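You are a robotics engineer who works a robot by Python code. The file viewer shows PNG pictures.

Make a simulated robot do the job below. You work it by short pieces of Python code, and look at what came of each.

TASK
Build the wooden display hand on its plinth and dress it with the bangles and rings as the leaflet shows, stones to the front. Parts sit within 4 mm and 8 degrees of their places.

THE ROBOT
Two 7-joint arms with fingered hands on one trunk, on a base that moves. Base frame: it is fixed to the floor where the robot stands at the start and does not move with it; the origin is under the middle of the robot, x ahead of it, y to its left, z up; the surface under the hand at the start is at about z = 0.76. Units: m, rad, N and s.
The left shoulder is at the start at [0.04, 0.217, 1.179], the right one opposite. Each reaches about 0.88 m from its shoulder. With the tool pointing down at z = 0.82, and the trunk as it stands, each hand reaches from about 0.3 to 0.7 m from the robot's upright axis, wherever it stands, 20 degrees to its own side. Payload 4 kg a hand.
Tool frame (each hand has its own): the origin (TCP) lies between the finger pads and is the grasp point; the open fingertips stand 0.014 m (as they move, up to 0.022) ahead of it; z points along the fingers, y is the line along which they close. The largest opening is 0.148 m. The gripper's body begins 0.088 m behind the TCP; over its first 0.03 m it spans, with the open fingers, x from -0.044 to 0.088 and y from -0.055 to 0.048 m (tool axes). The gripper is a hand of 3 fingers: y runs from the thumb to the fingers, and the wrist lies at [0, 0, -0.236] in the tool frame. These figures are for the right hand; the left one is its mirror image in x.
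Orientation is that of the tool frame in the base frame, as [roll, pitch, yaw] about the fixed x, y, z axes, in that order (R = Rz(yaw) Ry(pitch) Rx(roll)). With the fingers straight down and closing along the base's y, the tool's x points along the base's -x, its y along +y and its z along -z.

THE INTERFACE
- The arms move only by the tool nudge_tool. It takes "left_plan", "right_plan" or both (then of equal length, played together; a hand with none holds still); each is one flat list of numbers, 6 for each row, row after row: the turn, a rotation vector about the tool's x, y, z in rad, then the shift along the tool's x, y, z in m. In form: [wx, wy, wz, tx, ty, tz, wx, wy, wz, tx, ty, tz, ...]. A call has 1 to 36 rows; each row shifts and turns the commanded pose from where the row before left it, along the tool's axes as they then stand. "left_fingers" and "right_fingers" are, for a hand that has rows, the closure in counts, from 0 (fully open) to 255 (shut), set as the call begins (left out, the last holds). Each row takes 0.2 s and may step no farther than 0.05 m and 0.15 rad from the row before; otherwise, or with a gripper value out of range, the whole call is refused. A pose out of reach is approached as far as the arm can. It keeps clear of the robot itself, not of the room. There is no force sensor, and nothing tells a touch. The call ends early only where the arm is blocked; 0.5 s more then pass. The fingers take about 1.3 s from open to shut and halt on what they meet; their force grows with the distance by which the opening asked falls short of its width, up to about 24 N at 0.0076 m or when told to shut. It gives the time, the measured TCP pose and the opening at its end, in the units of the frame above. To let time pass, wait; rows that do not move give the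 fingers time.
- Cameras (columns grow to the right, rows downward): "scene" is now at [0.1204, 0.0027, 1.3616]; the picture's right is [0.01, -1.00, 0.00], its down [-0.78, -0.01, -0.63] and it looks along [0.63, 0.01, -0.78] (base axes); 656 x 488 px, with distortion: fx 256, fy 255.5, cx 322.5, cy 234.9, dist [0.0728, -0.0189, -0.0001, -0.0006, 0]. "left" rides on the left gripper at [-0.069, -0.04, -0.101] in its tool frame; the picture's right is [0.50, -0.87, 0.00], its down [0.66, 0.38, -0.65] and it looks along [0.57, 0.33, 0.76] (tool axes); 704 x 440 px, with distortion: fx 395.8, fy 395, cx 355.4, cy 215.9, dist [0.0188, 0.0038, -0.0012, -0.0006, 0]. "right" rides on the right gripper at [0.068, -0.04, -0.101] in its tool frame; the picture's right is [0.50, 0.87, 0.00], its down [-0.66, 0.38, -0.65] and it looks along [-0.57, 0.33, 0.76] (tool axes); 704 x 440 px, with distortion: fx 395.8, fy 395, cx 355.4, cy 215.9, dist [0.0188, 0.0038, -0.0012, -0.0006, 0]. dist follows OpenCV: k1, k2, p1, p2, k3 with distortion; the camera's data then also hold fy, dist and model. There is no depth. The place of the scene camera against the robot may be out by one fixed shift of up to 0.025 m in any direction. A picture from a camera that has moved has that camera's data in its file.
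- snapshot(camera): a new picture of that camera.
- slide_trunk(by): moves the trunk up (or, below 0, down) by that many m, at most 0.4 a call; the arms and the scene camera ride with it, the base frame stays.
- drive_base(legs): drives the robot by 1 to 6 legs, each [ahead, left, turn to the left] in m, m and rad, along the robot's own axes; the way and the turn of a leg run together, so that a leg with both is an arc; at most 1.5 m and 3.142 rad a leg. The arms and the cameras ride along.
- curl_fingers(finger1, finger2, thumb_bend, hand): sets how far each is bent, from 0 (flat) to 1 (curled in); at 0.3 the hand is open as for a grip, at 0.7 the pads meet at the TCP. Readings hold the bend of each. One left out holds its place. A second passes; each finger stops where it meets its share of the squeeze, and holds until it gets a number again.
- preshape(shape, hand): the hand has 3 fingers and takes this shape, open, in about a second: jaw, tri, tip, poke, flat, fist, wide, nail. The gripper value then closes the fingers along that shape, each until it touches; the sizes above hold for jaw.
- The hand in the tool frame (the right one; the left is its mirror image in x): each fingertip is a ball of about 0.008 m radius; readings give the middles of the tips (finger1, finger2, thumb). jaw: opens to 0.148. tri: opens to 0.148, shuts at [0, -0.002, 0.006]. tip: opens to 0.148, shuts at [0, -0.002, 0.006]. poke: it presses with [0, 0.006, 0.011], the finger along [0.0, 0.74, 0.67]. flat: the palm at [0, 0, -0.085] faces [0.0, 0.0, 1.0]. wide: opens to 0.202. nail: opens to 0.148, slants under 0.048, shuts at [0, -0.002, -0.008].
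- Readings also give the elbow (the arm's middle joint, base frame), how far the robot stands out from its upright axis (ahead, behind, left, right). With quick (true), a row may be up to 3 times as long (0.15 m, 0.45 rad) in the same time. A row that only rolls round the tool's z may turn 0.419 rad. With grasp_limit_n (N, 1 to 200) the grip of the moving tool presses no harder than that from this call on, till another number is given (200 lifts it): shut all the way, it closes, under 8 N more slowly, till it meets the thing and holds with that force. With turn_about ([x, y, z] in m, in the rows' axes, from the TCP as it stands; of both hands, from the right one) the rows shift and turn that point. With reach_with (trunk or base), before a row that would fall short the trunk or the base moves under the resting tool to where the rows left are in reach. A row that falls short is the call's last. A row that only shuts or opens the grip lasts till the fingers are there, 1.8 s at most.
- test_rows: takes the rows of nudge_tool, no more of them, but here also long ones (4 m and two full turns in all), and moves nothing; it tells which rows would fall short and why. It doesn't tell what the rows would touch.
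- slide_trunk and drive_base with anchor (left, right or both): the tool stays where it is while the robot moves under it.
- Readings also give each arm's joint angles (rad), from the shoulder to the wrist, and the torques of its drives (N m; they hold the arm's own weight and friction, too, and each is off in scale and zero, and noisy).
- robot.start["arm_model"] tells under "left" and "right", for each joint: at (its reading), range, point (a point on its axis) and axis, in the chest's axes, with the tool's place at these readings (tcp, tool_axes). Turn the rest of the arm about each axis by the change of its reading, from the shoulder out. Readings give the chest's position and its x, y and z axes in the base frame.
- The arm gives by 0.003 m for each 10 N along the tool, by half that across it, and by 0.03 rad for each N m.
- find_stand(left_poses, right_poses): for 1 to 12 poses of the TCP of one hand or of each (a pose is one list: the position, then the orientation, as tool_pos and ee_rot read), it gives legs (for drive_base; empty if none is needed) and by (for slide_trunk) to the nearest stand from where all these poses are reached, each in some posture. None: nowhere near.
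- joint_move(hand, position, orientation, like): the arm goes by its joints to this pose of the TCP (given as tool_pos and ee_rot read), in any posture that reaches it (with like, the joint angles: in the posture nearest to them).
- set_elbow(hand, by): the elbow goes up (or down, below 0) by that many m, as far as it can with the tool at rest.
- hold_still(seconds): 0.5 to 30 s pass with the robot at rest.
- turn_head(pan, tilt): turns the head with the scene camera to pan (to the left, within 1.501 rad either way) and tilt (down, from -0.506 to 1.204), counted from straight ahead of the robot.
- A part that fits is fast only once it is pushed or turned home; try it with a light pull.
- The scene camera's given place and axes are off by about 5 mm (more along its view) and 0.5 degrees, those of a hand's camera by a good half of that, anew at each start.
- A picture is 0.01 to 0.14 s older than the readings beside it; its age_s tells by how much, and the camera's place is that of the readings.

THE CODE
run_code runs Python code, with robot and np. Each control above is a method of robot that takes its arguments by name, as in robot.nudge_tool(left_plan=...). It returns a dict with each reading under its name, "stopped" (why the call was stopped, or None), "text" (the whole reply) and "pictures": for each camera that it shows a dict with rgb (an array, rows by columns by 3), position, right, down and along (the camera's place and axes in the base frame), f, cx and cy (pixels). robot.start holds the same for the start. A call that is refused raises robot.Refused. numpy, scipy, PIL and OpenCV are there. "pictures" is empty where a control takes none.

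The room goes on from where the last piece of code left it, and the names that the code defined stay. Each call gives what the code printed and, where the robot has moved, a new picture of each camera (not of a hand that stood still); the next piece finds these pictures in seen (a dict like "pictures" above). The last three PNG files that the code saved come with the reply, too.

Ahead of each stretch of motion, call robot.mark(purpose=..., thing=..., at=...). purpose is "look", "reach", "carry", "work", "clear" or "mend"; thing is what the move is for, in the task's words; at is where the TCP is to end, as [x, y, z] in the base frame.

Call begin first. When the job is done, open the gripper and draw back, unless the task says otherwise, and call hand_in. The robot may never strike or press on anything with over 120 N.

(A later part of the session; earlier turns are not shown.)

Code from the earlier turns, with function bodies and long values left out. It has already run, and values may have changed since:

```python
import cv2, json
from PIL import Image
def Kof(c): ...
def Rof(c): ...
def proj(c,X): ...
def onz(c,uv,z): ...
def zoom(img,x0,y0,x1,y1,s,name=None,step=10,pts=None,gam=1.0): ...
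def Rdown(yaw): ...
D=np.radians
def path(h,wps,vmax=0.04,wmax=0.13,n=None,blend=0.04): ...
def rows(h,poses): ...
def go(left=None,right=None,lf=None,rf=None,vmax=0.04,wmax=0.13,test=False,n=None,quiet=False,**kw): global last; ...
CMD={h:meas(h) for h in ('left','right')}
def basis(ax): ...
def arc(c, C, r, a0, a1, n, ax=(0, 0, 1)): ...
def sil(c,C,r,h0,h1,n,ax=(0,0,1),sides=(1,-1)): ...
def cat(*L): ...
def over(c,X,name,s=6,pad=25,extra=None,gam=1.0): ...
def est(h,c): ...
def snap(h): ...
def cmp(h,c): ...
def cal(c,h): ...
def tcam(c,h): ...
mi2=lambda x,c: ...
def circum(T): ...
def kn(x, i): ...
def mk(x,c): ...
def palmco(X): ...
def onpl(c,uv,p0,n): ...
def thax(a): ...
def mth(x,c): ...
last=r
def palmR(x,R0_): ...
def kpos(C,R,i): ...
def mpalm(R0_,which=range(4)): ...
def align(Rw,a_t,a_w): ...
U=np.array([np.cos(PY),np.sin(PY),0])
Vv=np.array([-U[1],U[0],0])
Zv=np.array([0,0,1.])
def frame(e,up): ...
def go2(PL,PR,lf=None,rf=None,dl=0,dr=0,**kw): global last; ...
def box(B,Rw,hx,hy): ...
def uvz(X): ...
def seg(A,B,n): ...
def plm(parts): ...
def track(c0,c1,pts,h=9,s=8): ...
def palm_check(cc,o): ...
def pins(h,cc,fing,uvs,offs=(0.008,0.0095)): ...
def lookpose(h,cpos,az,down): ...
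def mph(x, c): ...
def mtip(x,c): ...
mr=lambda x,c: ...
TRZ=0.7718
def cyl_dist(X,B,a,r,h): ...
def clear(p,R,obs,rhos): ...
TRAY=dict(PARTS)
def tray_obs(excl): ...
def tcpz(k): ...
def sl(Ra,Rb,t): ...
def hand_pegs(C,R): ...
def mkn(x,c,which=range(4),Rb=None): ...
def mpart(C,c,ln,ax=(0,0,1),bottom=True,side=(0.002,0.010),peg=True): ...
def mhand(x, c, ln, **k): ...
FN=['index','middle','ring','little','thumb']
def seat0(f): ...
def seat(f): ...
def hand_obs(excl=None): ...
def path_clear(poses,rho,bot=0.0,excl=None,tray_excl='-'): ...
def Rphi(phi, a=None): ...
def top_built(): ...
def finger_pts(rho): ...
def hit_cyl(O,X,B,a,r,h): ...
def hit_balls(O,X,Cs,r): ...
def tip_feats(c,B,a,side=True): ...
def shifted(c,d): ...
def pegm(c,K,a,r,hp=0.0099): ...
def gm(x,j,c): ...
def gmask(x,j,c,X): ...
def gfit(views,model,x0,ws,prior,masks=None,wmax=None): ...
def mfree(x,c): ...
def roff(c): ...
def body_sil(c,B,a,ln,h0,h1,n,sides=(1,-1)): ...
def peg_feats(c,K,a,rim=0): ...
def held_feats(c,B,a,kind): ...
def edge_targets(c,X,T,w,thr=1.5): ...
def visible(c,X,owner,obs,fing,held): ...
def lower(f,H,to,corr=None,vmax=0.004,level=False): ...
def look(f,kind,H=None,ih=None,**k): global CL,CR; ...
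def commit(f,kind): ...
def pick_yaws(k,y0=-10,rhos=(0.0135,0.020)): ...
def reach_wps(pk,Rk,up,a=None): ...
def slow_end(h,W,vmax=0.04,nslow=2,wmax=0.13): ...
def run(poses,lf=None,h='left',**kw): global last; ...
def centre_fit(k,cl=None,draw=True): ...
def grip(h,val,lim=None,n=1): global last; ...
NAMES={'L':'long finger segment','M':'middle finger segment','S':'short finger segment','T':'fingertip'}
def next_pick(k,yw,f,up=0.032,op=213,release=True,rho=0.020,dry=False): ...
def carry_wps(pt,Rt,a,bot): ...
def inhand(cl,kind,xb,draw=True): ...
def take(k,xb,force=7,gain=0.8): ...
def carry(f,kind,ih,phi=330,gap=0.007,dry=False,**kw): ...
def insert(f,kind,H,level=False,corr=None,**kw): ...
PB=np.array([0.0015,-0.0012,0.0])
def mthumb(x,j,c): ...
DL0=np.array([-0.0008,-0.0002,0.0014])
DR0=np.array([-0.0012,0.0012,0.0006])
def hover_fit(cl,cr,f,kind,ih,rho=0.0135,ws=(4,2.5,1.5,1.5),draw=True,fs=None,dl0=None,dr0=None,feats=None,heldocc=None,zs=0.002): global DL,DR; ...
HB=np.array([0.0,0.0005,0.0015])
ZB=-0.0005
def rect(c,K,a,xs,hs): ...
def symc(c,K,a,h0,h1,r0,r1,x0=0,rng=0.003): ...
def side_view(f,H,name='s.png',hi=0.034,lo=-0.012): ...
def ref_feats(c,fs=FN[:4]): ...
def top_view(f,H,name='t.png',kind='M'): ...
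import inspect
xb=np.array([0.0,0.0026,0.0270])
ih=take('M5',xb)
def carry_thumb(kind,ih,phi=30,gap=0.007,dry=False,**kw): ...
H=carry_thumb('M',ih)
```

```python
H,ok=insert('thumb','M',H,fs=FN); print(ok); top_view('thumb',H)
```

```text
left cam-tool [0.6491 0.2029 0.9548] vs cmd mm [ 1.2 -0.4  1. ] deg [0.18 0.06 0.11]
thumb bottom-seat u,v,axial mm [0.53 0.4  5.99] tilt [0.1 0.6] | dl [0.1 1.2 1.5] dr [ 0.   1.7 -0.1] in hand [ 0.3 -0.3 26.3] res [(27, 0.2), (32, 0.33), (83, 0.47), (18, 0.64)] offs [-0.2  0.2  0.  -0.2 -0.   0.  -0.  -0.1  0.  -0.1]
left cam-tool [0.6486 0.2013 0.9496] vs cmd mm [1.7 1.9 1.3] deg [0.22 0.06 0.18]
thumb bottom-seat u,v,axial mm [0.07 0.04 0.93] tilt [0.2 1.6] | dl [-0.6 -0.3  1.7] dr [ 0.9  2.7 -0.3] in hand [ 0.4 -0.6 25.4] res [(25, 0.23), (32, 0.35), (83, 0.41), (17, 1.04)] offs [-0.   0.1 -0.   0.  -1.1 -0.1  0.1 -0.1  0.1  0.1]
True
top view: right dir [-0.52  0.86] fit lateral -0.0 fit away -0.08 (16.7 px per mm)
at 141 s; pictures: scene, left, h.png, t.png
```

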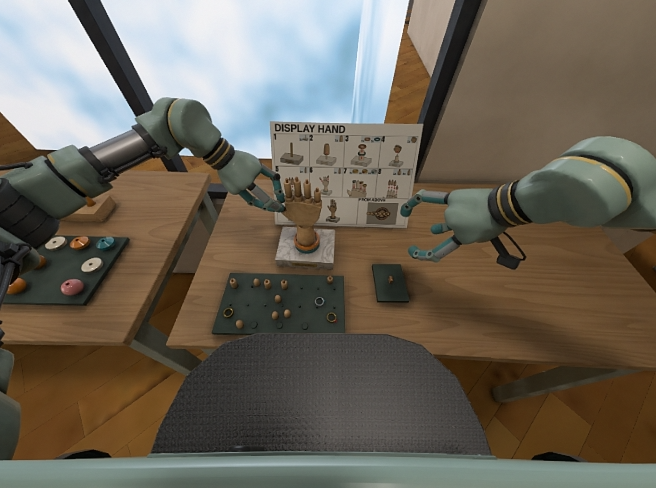

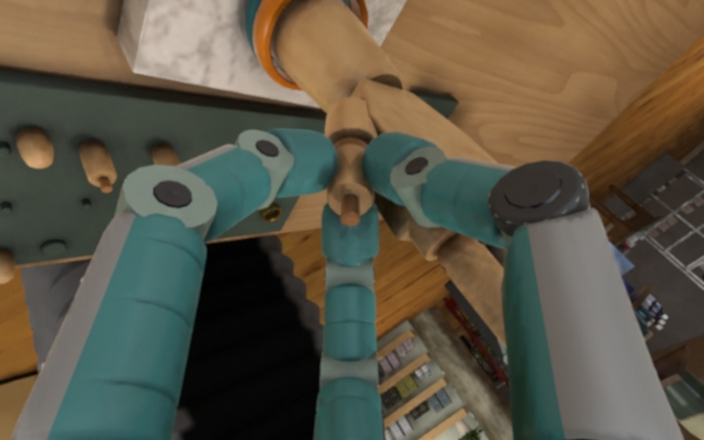

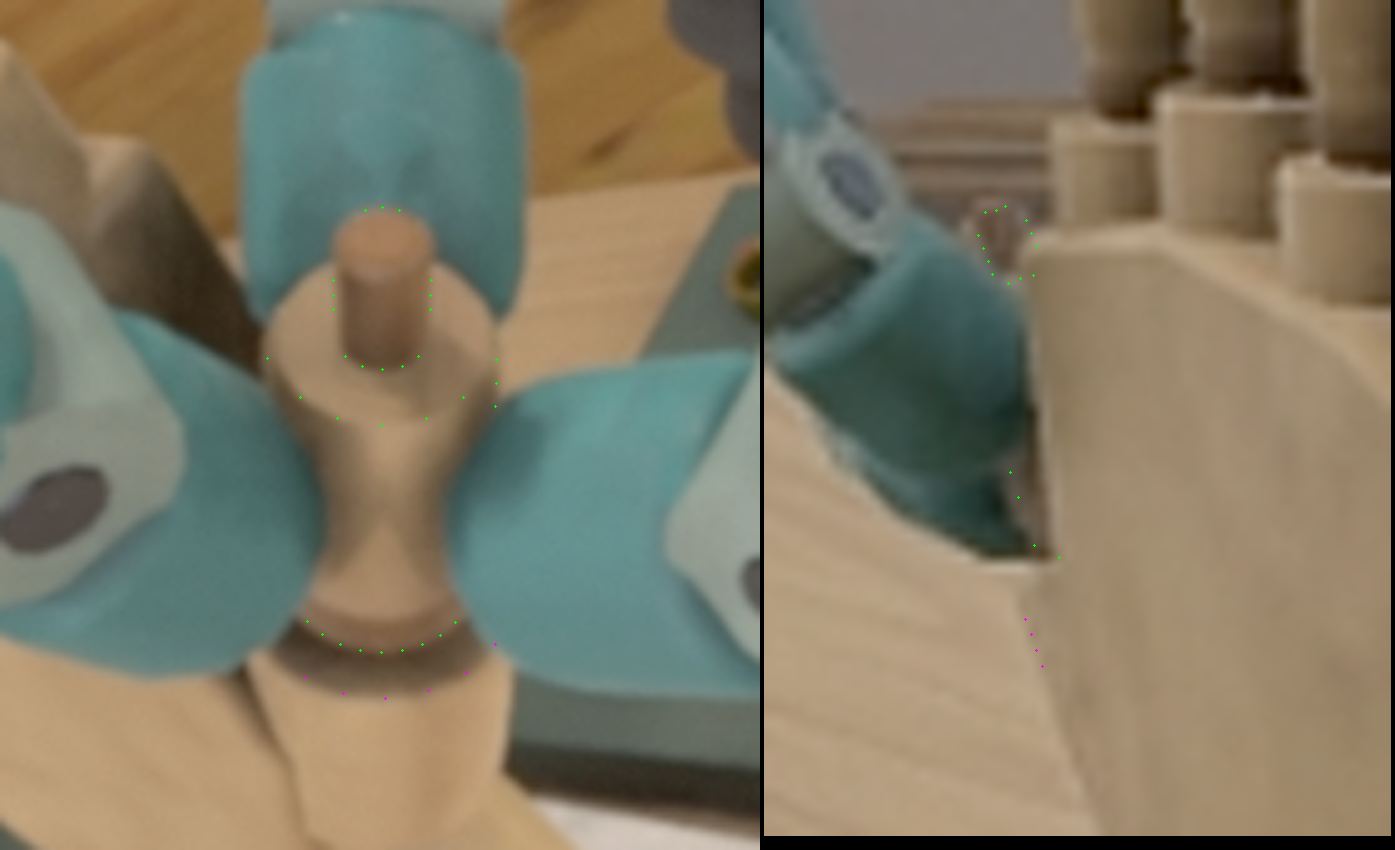

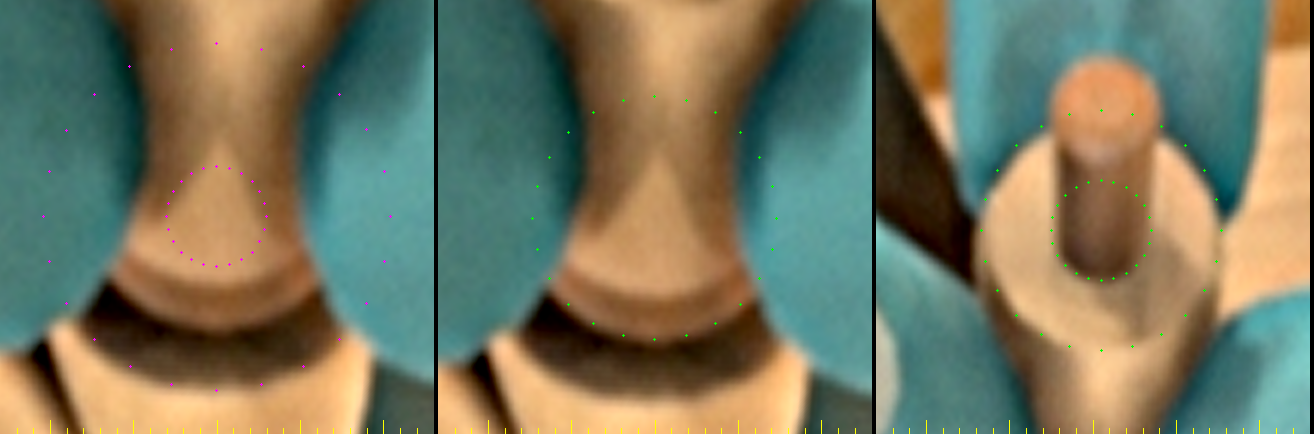

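```python
commit('thumb','M')
print(TRAY)
c=cal(CR,'right'); print(c['position'])
for k in ('gold','silver','red'):
    for z in (0,0.05,0.08): print(k,z,proj(c,np.r_[TRAY[k][:2],TRZ+z]))
Image.fromarray(CR['rgb']).save('r.png')
p=np.r_[TRAY['gold'][:2],TRZ+0.017]
print([(y,round(clear(p,Rdown(D(y)),tray_obs('gold'),(0.016,0.024))[0]*1e3,1)) for y in range(-60,61,10)])
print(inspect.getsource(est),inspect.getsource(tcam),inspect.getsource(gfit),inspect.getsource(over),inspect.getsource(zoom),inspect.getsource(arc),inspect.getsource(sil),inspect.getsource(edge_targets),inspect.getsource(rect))
```

```text
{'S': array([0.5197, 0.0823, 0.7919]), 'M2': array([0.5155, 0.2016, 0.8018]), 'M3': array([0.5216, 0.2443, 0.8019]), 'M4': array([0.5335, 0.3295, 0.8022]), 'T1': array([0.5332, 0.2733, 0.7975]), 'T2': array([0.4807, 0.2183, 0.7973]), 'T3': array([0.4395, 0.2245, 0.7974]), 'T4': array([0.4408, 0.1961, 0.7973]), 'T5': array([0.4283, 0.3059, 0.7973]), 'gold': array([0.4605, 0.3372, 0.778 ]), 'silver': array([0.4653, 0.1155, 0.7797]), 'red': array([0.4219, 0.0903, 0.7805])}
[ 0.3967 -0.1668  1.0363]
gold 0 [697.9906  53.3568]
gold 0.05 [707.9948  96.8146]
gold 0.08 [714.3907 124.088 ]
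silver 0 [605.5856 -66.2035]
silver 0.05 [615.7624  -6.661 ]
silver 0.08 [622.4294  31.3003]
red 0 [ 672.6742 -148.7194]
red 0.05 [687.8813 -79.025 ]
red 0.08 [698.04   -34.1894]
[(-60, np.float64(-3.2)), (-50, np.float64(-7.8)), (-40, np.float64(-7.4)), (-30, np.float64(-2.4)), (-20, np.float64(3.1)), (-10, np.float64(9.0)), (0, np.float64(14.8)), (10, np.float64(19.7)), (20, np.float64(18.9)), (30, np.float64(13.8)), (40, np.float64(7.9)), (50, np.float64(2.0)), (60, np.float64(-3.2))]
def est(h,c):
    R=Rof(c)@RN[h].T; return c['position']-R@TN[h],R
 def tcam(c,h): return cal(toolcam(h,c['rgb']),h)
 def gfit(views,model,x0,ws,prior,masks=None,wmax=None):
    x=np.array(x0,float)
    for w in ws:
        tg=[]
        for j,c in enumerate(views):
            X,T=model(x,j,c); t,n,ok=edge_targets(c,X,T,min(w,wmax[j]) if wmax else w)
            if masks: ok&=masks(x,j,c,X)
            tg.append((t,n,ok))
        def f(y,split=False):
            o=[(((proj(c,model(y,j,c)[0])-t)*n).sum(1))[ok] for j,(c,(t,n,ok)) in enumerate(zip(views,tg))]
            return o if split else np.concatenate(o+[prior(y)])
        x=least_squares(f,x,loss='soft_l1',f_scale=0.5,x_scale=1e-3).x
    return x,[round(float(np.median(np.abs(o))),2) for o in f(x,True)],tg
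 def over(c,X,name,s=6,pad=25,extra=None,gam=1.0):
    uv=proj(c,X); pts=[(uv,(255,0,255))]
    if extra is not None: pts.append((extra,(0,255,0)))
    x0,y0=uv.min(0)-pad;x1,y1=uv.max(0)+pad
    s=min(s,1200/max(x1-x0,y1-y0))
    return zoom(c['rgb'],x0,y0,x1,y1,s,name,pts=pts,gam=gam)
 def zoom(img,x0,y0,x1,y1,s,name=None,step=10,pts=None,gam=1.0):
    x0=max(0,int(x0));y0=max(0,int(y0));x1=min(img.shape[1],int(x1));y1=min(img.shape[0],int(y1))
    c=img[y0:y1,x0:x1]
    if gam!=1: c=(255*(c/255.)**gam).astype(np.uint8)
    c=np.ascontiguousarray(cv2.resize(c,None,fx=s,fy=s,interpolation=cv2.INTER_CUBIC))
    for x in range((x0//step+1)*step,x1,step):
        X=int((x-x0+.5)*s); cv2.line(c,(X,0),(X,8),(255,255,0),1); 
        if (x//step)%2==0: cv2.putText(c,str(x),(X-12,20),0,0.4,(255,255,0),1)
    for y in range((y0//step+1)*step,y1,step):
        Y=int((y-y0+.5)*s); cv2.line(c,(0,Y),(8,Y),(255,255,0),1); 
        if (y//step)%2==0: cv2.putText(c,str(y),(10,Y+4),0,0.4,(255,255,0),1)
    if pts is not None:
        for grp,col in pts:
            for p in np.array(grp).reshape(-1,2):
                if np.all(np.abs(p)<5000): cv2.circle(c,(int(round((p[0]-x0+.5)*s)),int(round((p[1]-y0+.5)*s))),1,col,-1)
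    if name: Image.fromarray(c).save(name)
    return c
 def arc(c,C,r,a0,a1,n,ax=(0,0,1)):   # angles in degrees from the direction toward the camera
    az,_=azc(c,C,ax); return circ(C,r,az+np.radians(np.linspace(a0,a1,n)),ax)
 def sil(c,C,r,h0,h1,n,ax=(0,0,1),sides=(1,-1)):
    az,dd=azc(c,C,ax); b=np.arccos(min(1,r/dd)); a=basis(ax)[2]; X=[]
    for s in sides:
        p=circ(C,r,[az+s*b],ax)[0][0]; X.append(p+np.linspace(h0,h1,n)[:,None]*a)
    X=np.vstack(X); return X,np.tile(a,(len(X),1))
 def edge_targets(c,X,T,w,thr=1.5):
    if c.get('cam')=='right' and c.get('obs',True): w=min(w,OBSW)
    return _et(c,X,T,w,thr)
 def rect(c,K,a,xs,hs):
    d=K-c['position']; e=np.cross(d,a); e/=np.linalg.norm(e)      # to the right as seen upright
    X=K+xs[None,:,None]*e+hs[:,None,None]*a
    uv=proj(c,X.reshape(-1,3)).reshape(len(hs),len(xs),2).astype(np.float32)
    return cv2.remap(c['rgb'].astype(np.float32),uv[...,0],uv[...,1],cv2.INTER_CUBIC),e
at 141 s; pictures: r.png
```

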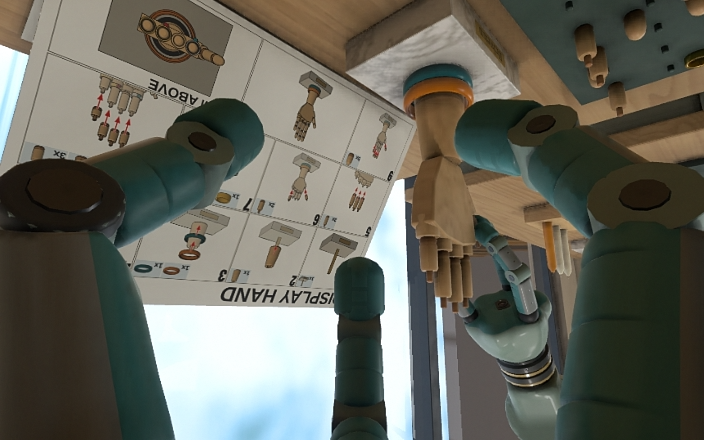

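```python
p0,R0_=CMD['left']; a=-R0_[:,2]
Rk=Rdown(D(10)); pk=np.r_[TRAY['gold'][:2],TRZ+0.075]+PB
v0=p0+a*0.036
W=[(v0,R0_,0.012),(v0+(pk-v0)*0.5+[0,0,0.02],sl(R0_,Rk,0.6),0.06),(pk,Rk)]
Pp=path('left',W)
print(path_clear([CMD['left']]+Pp,0.020,tray_excl='gold'),len(Pp),clear(pk,Rk,tray_obs('gold'),(0.03,0.05,0.082)))
t=robot.test_rows(left_plan=rows('left',Pp))['text']; print(t)
if 'every row' in t:
    robot.mark(purpose='clear',thing='placed thumb segment',at=v0.tolist()); grip('left',213)
    robot.mark(purpose='reach',thing='plain gold ring for the little finger',at=np.r_[pk[:2],TRZ+0.008].tolist())
    run(Pp); r=robot.preshape(shape='nail',hand='left'); last=r; print(r['text'])
```

```text
[(-2, 'thumb peg'), (72, 'thumb peg'), (1000, ''), (243, 'observer')] 11 (np.float64(0.040818987816904795), 'M3peg')
every row is in reach
left fingertips at the last pose, as now bent (base frame): [[0.473, 0.343, 0.843], [0.451, 0.339, 0.843], [0.466, 0.321, 0.843]]
w 0.0259 [[-0.0173, 0.0097, 0.0059], [0.0171, 0.0105, 0.0054], [0.0, -0.0201, 0.0049]] t 142.2
time_s: 145.9
left_tool_pos: [0.4642, 0.3356, 0.8478]
left_ee_rot: [3.139, -0.001, -2.964]
left_width: 0.1377
left_shape: nail
left_bend: [0.31, 0.31, 0.33]
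left_fingertips: [[-0.0699, 0.0396, 0.0061], [0.0686, 0.0403, 0.0064], [0.0003, -0.0807, 0.0058]]
left_joint angles: [1.412, 0.922, -1.761, 2.3, -2.367, 1.681, -0.384]
left_joint torques: [13.29, 3.06, 3.13, 1.82, 0.09, 0.01, -0.16]
left_elbow: [0.4186, 0.6036, 1.1402]
right_tool_pos: [0.4948, -0.0878, 1.0024]
right_ee_rot: [2.802, 0.518, -3.084]
right_width: 0.0694
right_shape: jaw
right_bend: [0.52, 0.51, 0.51]
right_fingertips: [[0.0362, 0.0203, 0.006], [-0.0374, 0.0219, 0.0059], [-0.0004, -0.0435, 0.006]]
right_joint angles: [1.25, 1.127, -1.127, 2.398, -2.246, 1.449, 2.162]
right_joint torques: [11.11, 3.5, 5.96, -0.92, -0.14, -0.32, -0.07]
right_elbow: [0.2433, -0.4084, 1.139]
trunk travel left (down, up): [-0.356, 0.15]
robot x, y, heading: [0.0863, 0.1483, -0.111]
stands out: [0.475, 0.276, 0.558, 0.604]
chest position: [0.0902, 0.1479, 1.1837]
chest axes: [[0.9942, -0.1075, -0.0036], [0.1075, 0.9942, 0.0002], [0.0036, -0.0006, 1.0]]
head pan, tilt: [0.012, 0.887]
at 146 s; pictures: scene, left
```

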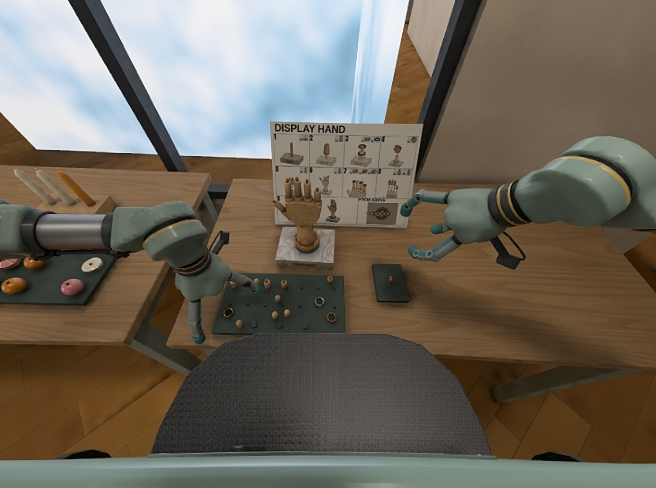

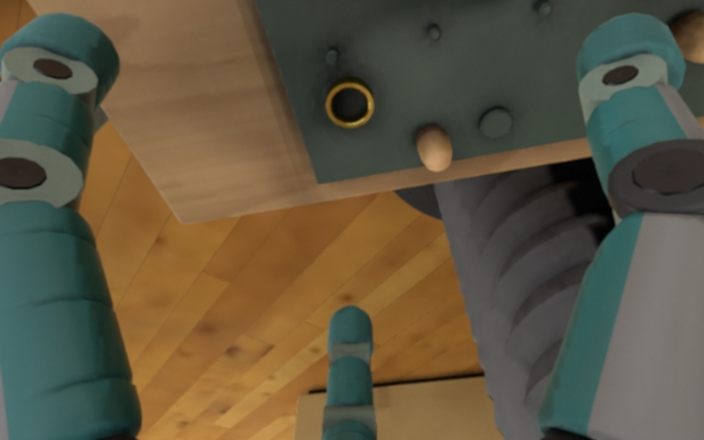

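```python
cl=snap('left'); cr=snap('right'); cs=snap('scene') if False else None
cmp('left',cl); CG0=cl
zoom(cl['rgb'],305,35,395,140,9,'a.png',gam=0.7)
zoom(seen['scene']['rgb'],260,165,340,260,9,'b.png')
im=zoom(cr['rgb'],400,180,520,330,6,None)[::-1,::-1]; Image.fromarray(np.ascontiguousarray(im)).save('c.png')
```

```text
left cam-tool [0.4624 0.3372 0.8475] vs cmd mm [0.4 1.2 0.7] deg [0.1  0.12 0.13]
at 146 s; pictures: a.png, b.png, c.png
```

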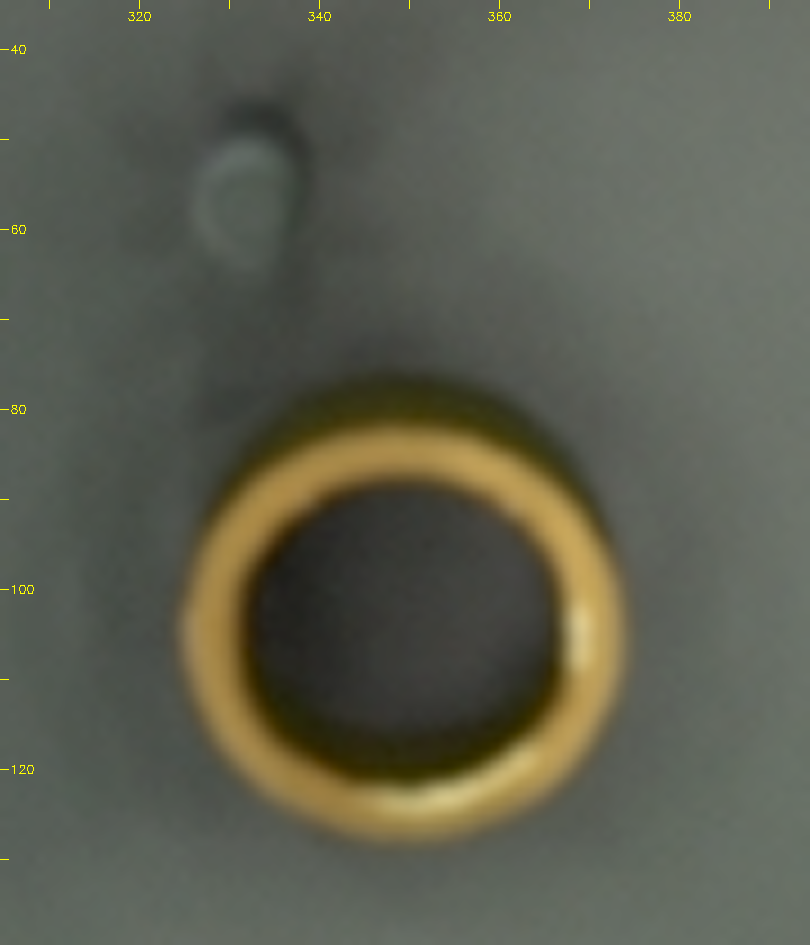

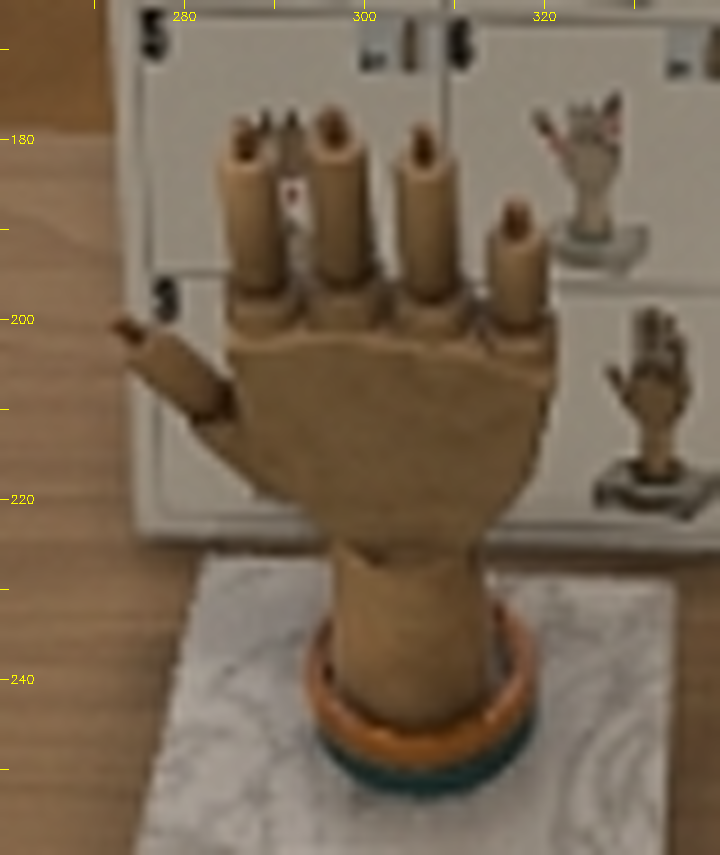

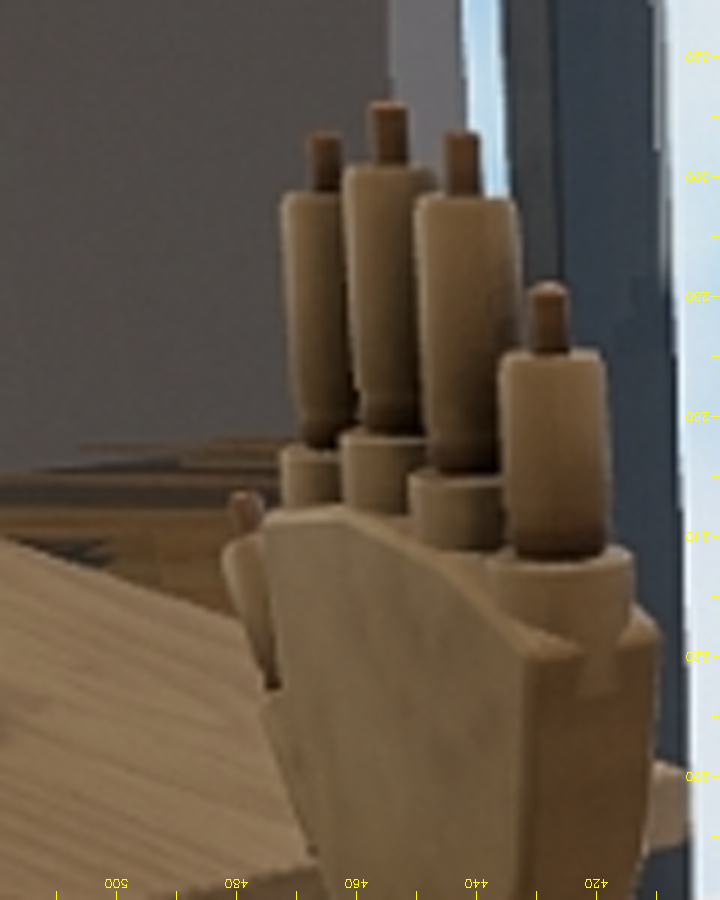

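```python
RO,RI,RH=0.0109,0.0085,0.0075
def ring_feats(c,B,a,ro=None,ri=None,h=None,n=24):
    ro=ro or RO; ri=ri or RI; h=h or RH
    return cat(arc(c,B+a*(h-0.0006),ro-0.0002,0,345,n,a),arc(c,B+a*(h-0.0006),ri+0.0001,0,345,n,a),arc(c,B+a*0.0006,ro-0.0002,-60,60,9,a))
c=cal(CG0,'left')
x,e,tg=gfit([c],lambda x,j,c:ring_feats(c,np.r_[x[:2],TRZ+ZB],Zv,x[2],x[3],x[4]),[*TRAY['gold'][:2],RO,RI,RH],(5,3,2,1.5),lambda y:(y[2:]-[RO,RI,RH])/0.003)
print(np.round(x*1e3,2),e); over(c,ring_feats(c,np.r_[x[:2],TRZ+ZB],Zv,*x[2:])[0],'a.png',s=9,pad=15,gam=0.7)
p,R=est('left',CG0); p0,R0_=CMD['left']; print('ring - tool',(x[:2]-p[:2])*1e3)
tgt=np.r_[p0[:2]+(x[:2]-p[:2]),TRZ+0.034]
r=go(left=[(tgt,R0_)],lf=190,n=6)
print(r['left_width'],r['left_fingertips'],r['left_bend'])
CG1=snap('left'); cr=snap('right'); im=zoom(cr['rgb'],620,10,704,140,7,None)[::-1,::-1]; Image.fromarray(np.ascontiguousarray(im)).save('c.png')
```

```text
[460.93 337.75   8.85   8.54   7.08] [0.22]
ring - tool [-1.5045  0.5306]
left [0.4629 0.3372 0.8078] err mm [2.4 0.7 2. ] deg [0.14 0.08 0.18] w 0.0495 q [1.321, 0.909, -1.792, 2.248, -2.443, 1.613, -0.365]
t 147.9 stopped None chest [0.0902, 0.1479, 1.1837]
0.0495 [[-0.0249, 0.0151, -0.0073], [0.0256, 0.0142, -0.0076], [0.0002, -0.0312, -0.0064]] [0.62, 0.63, 0.46]
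at 148 s; pictures: scene, left, a.png, c.png
```

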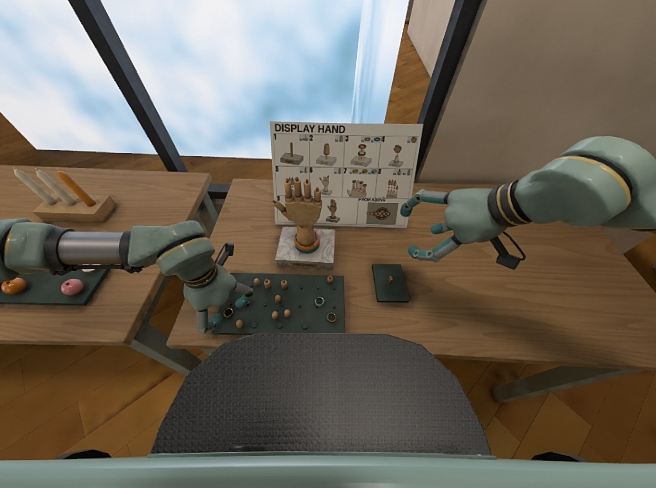

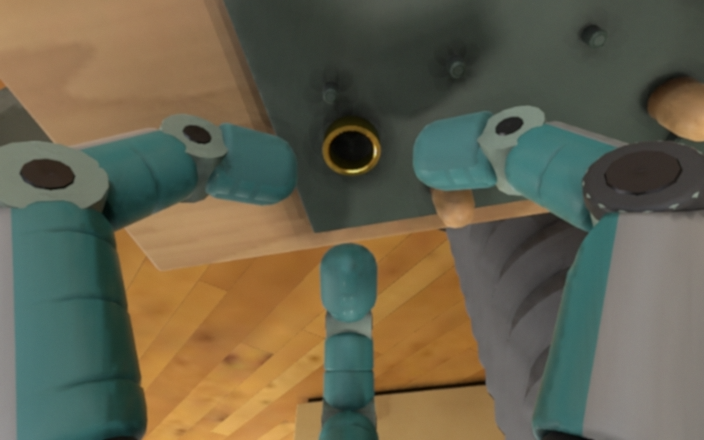

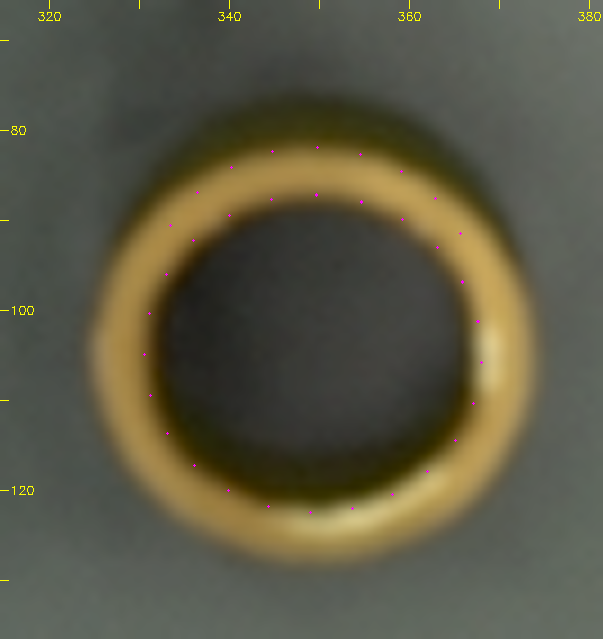

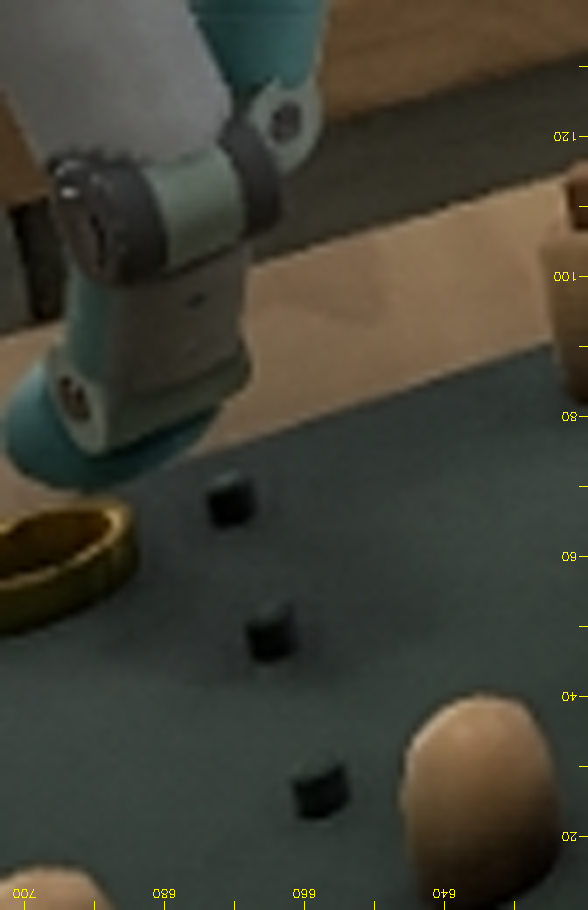

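```python
tc=tcam(CG1,'left'); tc['cam']='left'
FT=np.array(last['left_fingertips']); print(FT)
def ray(c,uv):
    P=np.array([[uv]],np.float64); 
    X=onz(c,uv,0.0); d=X-c['position']; return d/np.linalg.norm(d)
for uv,ang,side in (((198,134),None,None),((509,126),None,None),((47,173),None,None),((655,166),None,None)):
    d=ray(tc,uv); o=tc['position']
    for A in (150,270):
        er=np.array([np.cos(D(A)),np.sin(D(A)),0]); en=np.array([-er[1],er[0],0]); s=np.sign(o@en)
        for hw in (0.0105,):
            t=(s*hw-o@en)/(d@en); X=o+t*d
            if t>0 and t<0.2 and X@er>0: print(uv,A,np.round([X@er*1e3,X[2]*1e3],1))
def sph(c,C,r,n=40):
    d=C-c['position']; L=np.linalg.norm(d); d/=L; e1,e2,_=basis(d); t=np.linspace(0,2*np.pi,n,endpoint=False)
    return C-d*r*r/L+r*np.sqrt(1-(r/L)**2)*(np.cos(t)[:,None]*e1+np.sin(t)[:,None]*e2)
Cs=[T+np.r_[T[:2]/np.linalg.norm(T[:2])*0.0031,0.0031] for T in FT]
zoom(CG1['rgb'],160,90,560,330,3.2,'a.png',pts=[(proj(tc,np.vstack([sph(tc,C,0.0098) for C in Cs])),(255,0,255)),(proj(tc,FT),(255,255,0))],gam=0.7)
p,R=est('left',CG1); c2=shifted(cal(cr,'right'),DR0-DL0)
im=zoom(cr['rgb'],620,10,704,140,7,None,pts=[(proj(c2,np.vstack([sph(c2,p+R@C,0.0098) for C in Cs])),(255,0,255)),(proj(c2,ring_feats(c2,np.r_[0.4609,0.3377,TRZ],Zv)[0]),(0,255,0))],gam=0.6)[::-1,::-1]; Image.fromarray(np.ascontiguousarray(im)).save('c.png')
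cmp('left',CG1)
```

```text
[[-0.0249  0.0151 -0.0073]
 [ 0.0256  0.0142 -0.0076]
 [ 0.0002 -0.0312 -0.0064]]
Traceback (most recent call last):
  File "code2", line 23, in onz
    d=ray(c,uv); t=(z-c['position'][2])/d[...,2]
  File "code99", line 5, in ray
    X=onz(c,uv,0.0); d=X-c['position']; return d/np.linalg.norm(d)
  File "code2", line 23, in onz
    d=ray(c,uv); t=(z-c['position'][2])/d[...,2]
  File "code99", line 5, in ray
    X=onz(c,uv,0.0); d=X-c['position']; return d/np.linalg.norm(d)
RecursionError: maximum recursion depth exceeded
at 148 s; pictures: none, as the robot has not moved
```

```python
def ray(c,uv):
    p=cv2.undistortPoints(np.array(uv,float).reshape(-1,1,2),Kof(c),np.array(c['dist'],float)).reshape(-1,2)
    d=np.c_[p,np.ones(len(p))]@Rof(c).T
    d/=np.linalg.norm(d,axis=1)[:,None]
    return d[0] if np.ndim(uv)==1 else d
for uv in ((198,134),(509,126),(47,173),(655,166)):
    d=ray(tc,uv); o=tc['position']
    for A in (150,270):
        er=np.array([np.cos(D(A)),np.sin(D(A)),0]); en=np.array([-er[1],er[0],0]); s=np.sign(o@en)
        t=(s*0.0105-o@en)/(d@en); X=o+t*d
        if t>0 and t<0.2 and X@er>0: print(uv,A,np.round([X@er*1e3,X[2]*1e3],1))
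def sph_out(c,C,r,n=40):
    d=C-c['position']; L=np.linalg.norm(d); d=d/L; e1,e2,_=basis(d); t=np.linspace(0,2*np.pi,n,endpoint=False)
    return C-d*r*r/L+r*np.sqrt(1-(r/L)**2)*(np.cos(t)[:,None]*e1+np.sin(t)[:,None]*e2)
Cs=[T+np.r_[T[:2]/np.linalg.norm(T[:2])*0.0031,0.0031] for T in FT]
zoom(CG1['rgb'],160,90,560,330,3.2,'a.png',pts=[(proj(tc,np.vstack([sph_out(tc,C,0.0098) for C in Cs])),(255,0,255)),(proj(tc,FT),(255,255,0))],gam=0.7)
p,R=est('left',CG1); c2=shifted(cal(cr,'right'),DR0-DL0)
im=zoom(cr['rgb'],620,10,704,140,7,None,pts=[(proj(c2,np.vstack([sph_out(c2,p+R@C,0.0098) for C in Cs])),(255,0,255)),(proj(c2,ring_feats(c2,np.r_[0.4609,0.3377,TRZ],Zv)[0]),(0,255,0))],gam=0.6)[::-1,::-1]; Image.fromarray(np.ascontiguousarray(im)).save('c.png')
cmp('left',CG1)
```

```text
(198, 134) 150 [ 46.5 -17.5]
(509, 126) 270 [ 50.7 -17.7]
(47, 173) 150 [ 63.3 -46.1]
(655, 166) 270 [ 66.4 -46.6]
left cam-tool [0.4614 0.3374 0.8062] vs cmd mm [0.9 0.8 0.4] deg [0.03 0.05 0.08]
at 148 s; pictures: a.png, c.png
```

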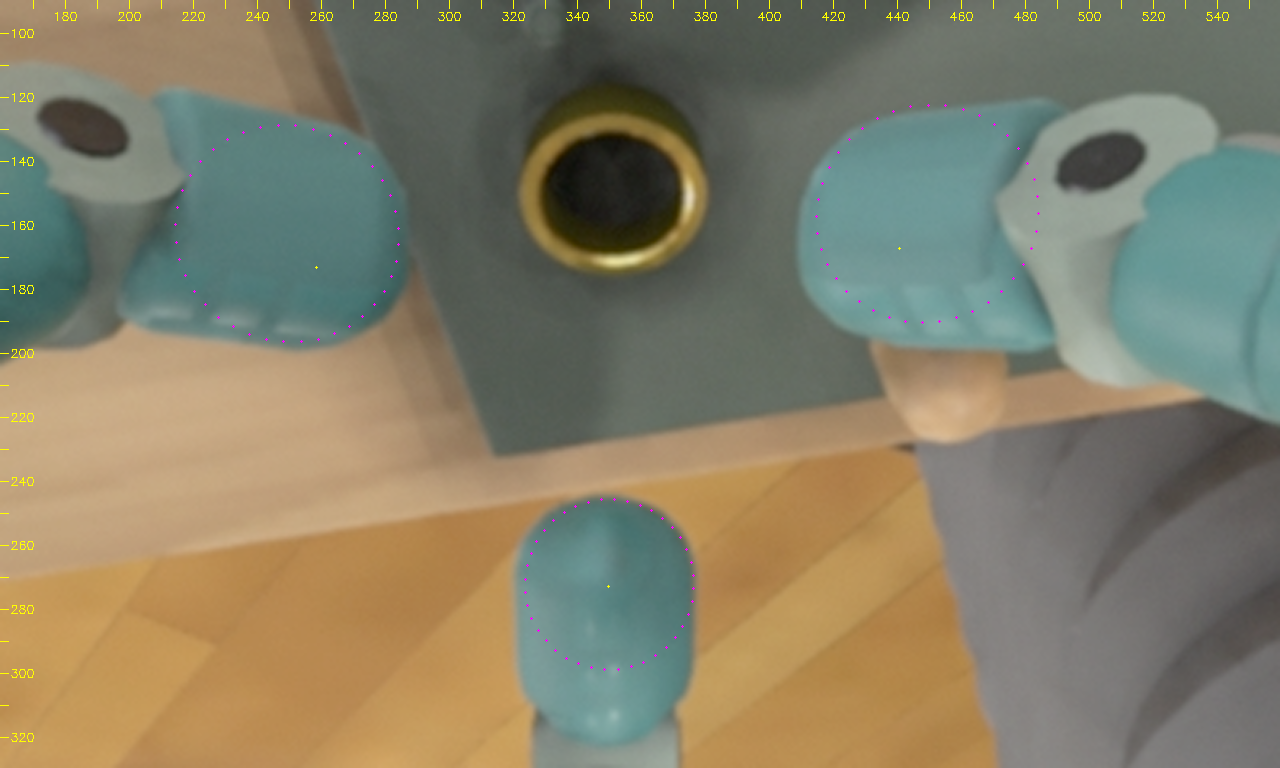

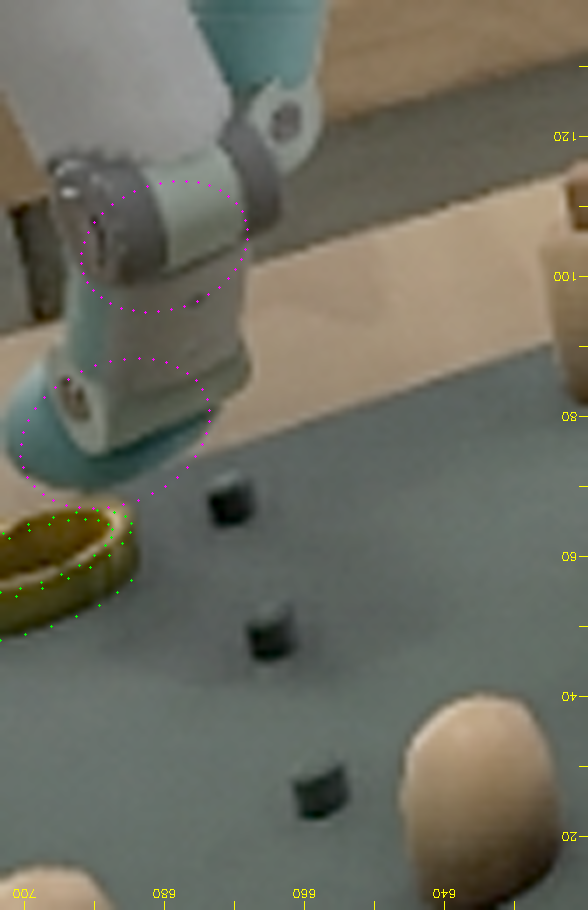

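```python
c=cal(CG1,'left'); x0=onz(c,(351.2,149.7),TRZ+ZB+0.007)
x,e,tg=gfit([c],lambda x,j,c:ring_feats(c,np.r_[x[:2],TRZ+ZB],Zv,x[2],x[3],x[4]),[*x0[:2],0.0112,0.0085,RH],(2.5,1.5,1.5),lambda y:(y[2:]-[RO,RI,RH])/0.003)
print(np.round(x*1e3,2),e); over(c,ring_feats(c,np.r_[x[:2],TRZ+ZB],Zv,*x[2:])[0],'a.png',s=11,pad=12,gam=0.7)
p,R=est('left',CG1); p0,R0_=CMD['left']; print('ring - tool',(x[:2]-p[:2])*1e3, p,p0)
```

```text
[461.41 336.25  11.07   8.45   8.74] [0.24]
ring - tool [ 0.0308 -1.1112] [0.4614 0.3374 0.8062] [0.4605 0.3365 0.8058]
at 148 s; pictures: a.png
```

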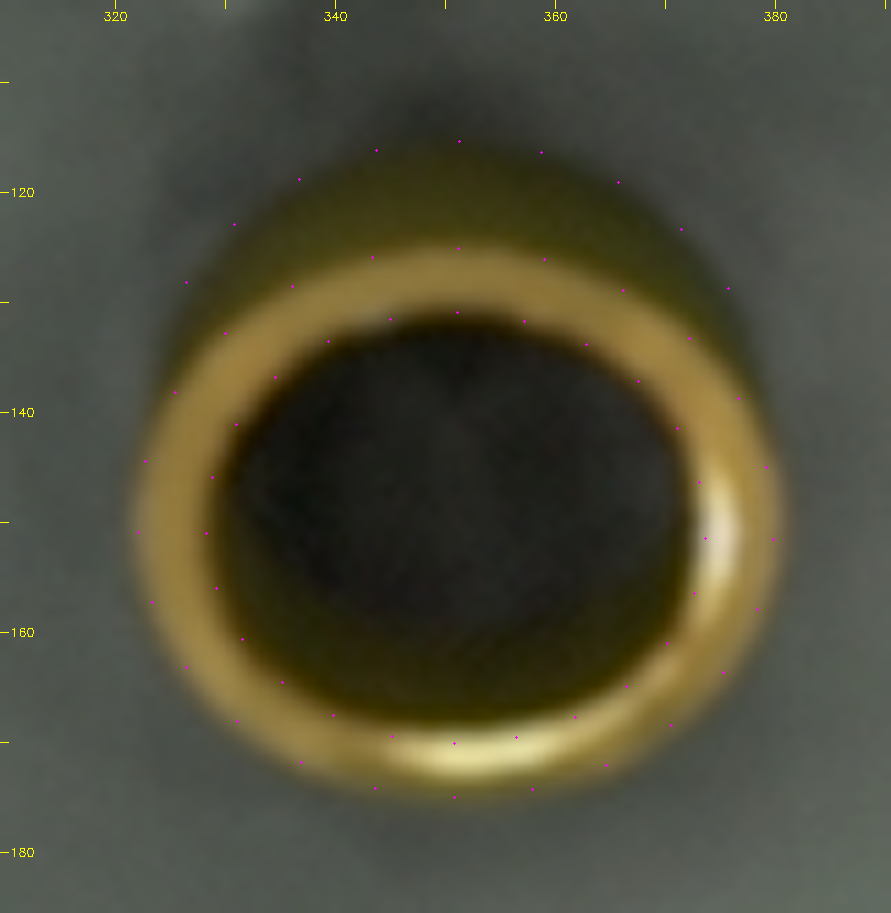

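```python
RO,RI,RH=0.0110,0.00845,0.0082
p0,R0_=CMD['left']; tgt=np.r_[p0[:2]+(x[:2]-p[:2])*0.9,0.7756]
Pp=[(np.r_[tgt[:2],z],R0_) for z in (0.800,0.790,0.782,0.7775,tgt[2])]
r=run(Pp,lf=212); print(r['left_width'],r['left_fingertips'],r['left_tool_pos'])
CG2=snap('left'); cmp('left',CG2); cr=snap('right')
im=zoom(cr['rgb'],620,10,704,140,7,None,gam=0.6)[::-1,::-1]; Image.fromarray(np.ascontiguousarray(im)).save('c.png')
zoom(CG2['rgb'],220,110,480,320,4.5,'a.png',gam=0.7)
```

```text
0.0247 [[-0.0183, 0.0092, -0.0077], [0.0173, 0.0093, -0.0077], [-0.0007, -0.0209, -0.0086]] [0.4619, 0.3358, 0.7773]
left cam-tool [0.4614 0.3364 0.7767] vs cmd mm [0.8 0.8 1.1] deg [0.02 0.11 0.06]
at 150 s; pictures: scene, left, c.png, a.png
```

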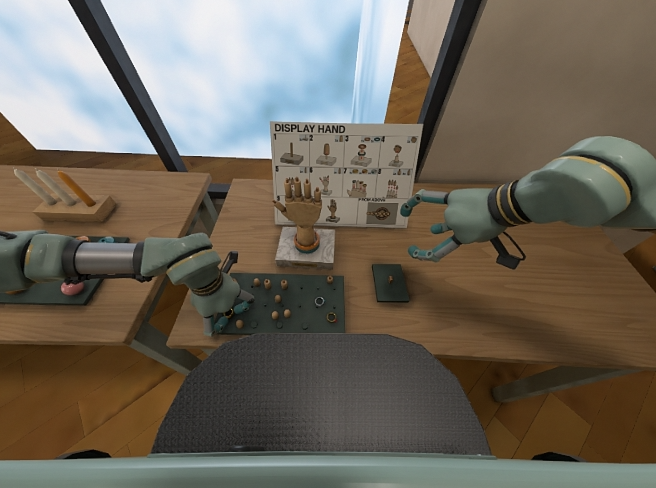

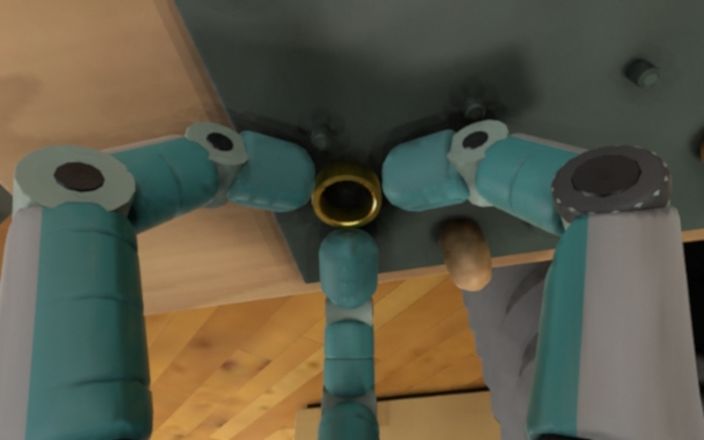

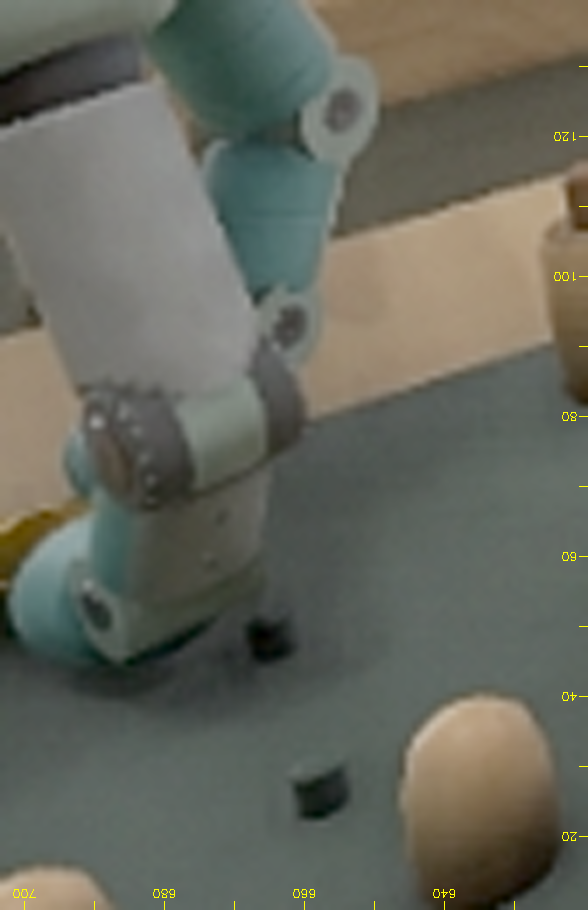

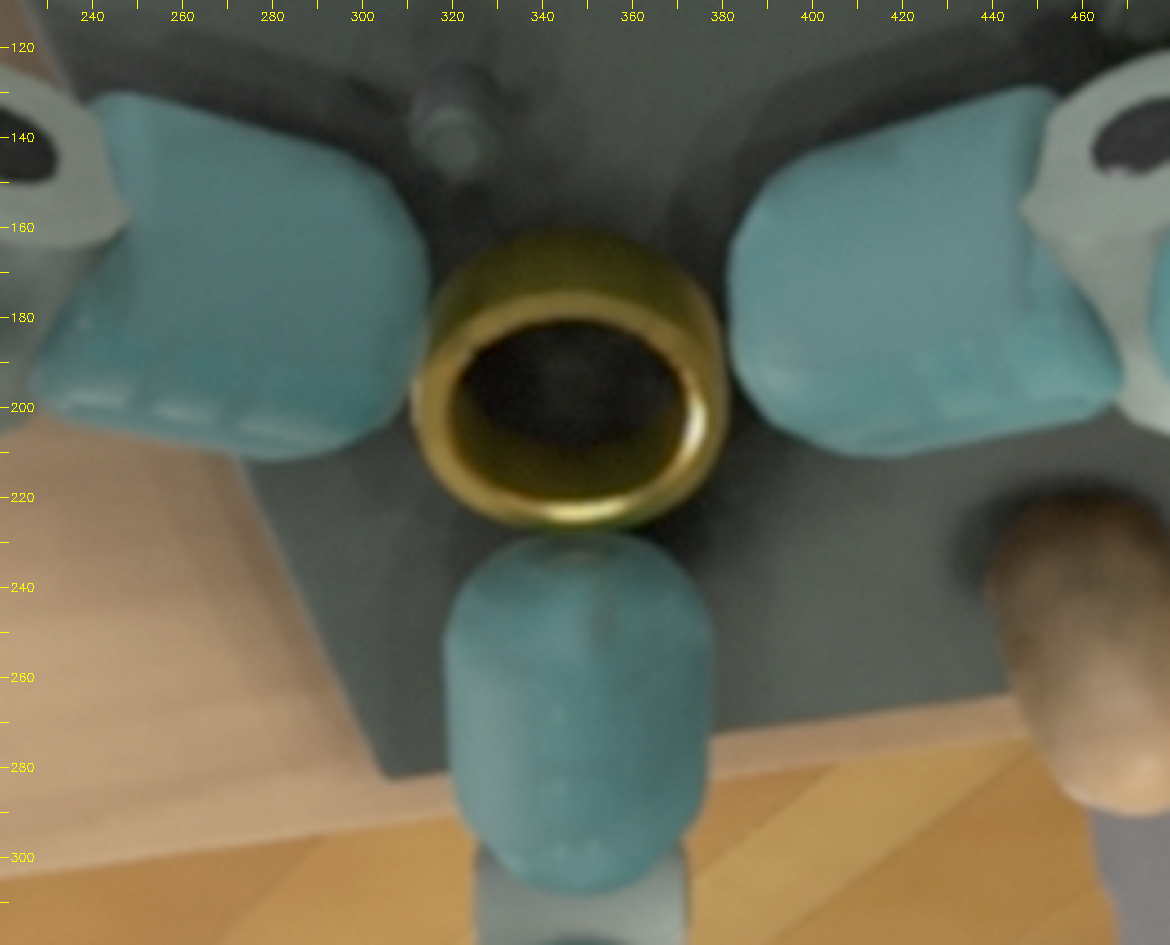

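```python
UPv=np.array([0,0,-1.])
def ring_fit(cl,x0,tilt=False,zs=0.0015,ws=(3,2,1.5),name='p.png',rho=0.02):
    tc=tcam(cl,'left'); tc['cam']='left'
    fing=np.array([T+np.r_[T[:2]/np.linalg.norm(T[:2])*s,0.0015-0.25*(s-0.0035)] for T in np.array(last['left_fingertips']) for s in (0.0035,0.009,0.016)])
    def un(x): a=np.array([x[3],x[4],-1.]); return x[:3],a/np.linalg.norm(a)
    mm=lambda x,j,c: ring_feats(c,*un(x))
    x,e,tg=gfit([tc],mm,np.r_[x0,0,0],ws,lambda y:np.r_[(y[2]-x0[2])/zs,y[3:5]/(0.1 if tilt else 0.002)],masks=lambda x,j,c,X:~hit_balls(c['position'],X,fing,0.0102))
    print('ring bottom in tool',np.round(x[:3]*1e3,2),'tilt',np.round(np.degrees(x[3:5]),1),e,tg[0][2].sum())
    if name: over(tc,mm(x,0,tc)[0][tg[0][2]],name,s=9,pad=22,gam=0.7)
    return un(x)
tc=tcam(CG2,'left')
for uv in ((476,108),(322,140)): print(np.round(onz(tc,uv,0.0004)*1e3,1))
x0=onz(tc,(346.5,200),0.0054-0.0076)+[0,0,0.0076]; print(x0)
rb=ring_fit(CG2,x0,zs=0.003)
```

```text
[ -8.3 -46.3   0.4]
[-21.3  -4.    0.4]
[-0.0001  0.0003  0.0054]
ring bottom in tool [-1.53 -0.48  2.21] tilt [0. 0.] [0.55] 52
at 150 s; pictures: p.png
```

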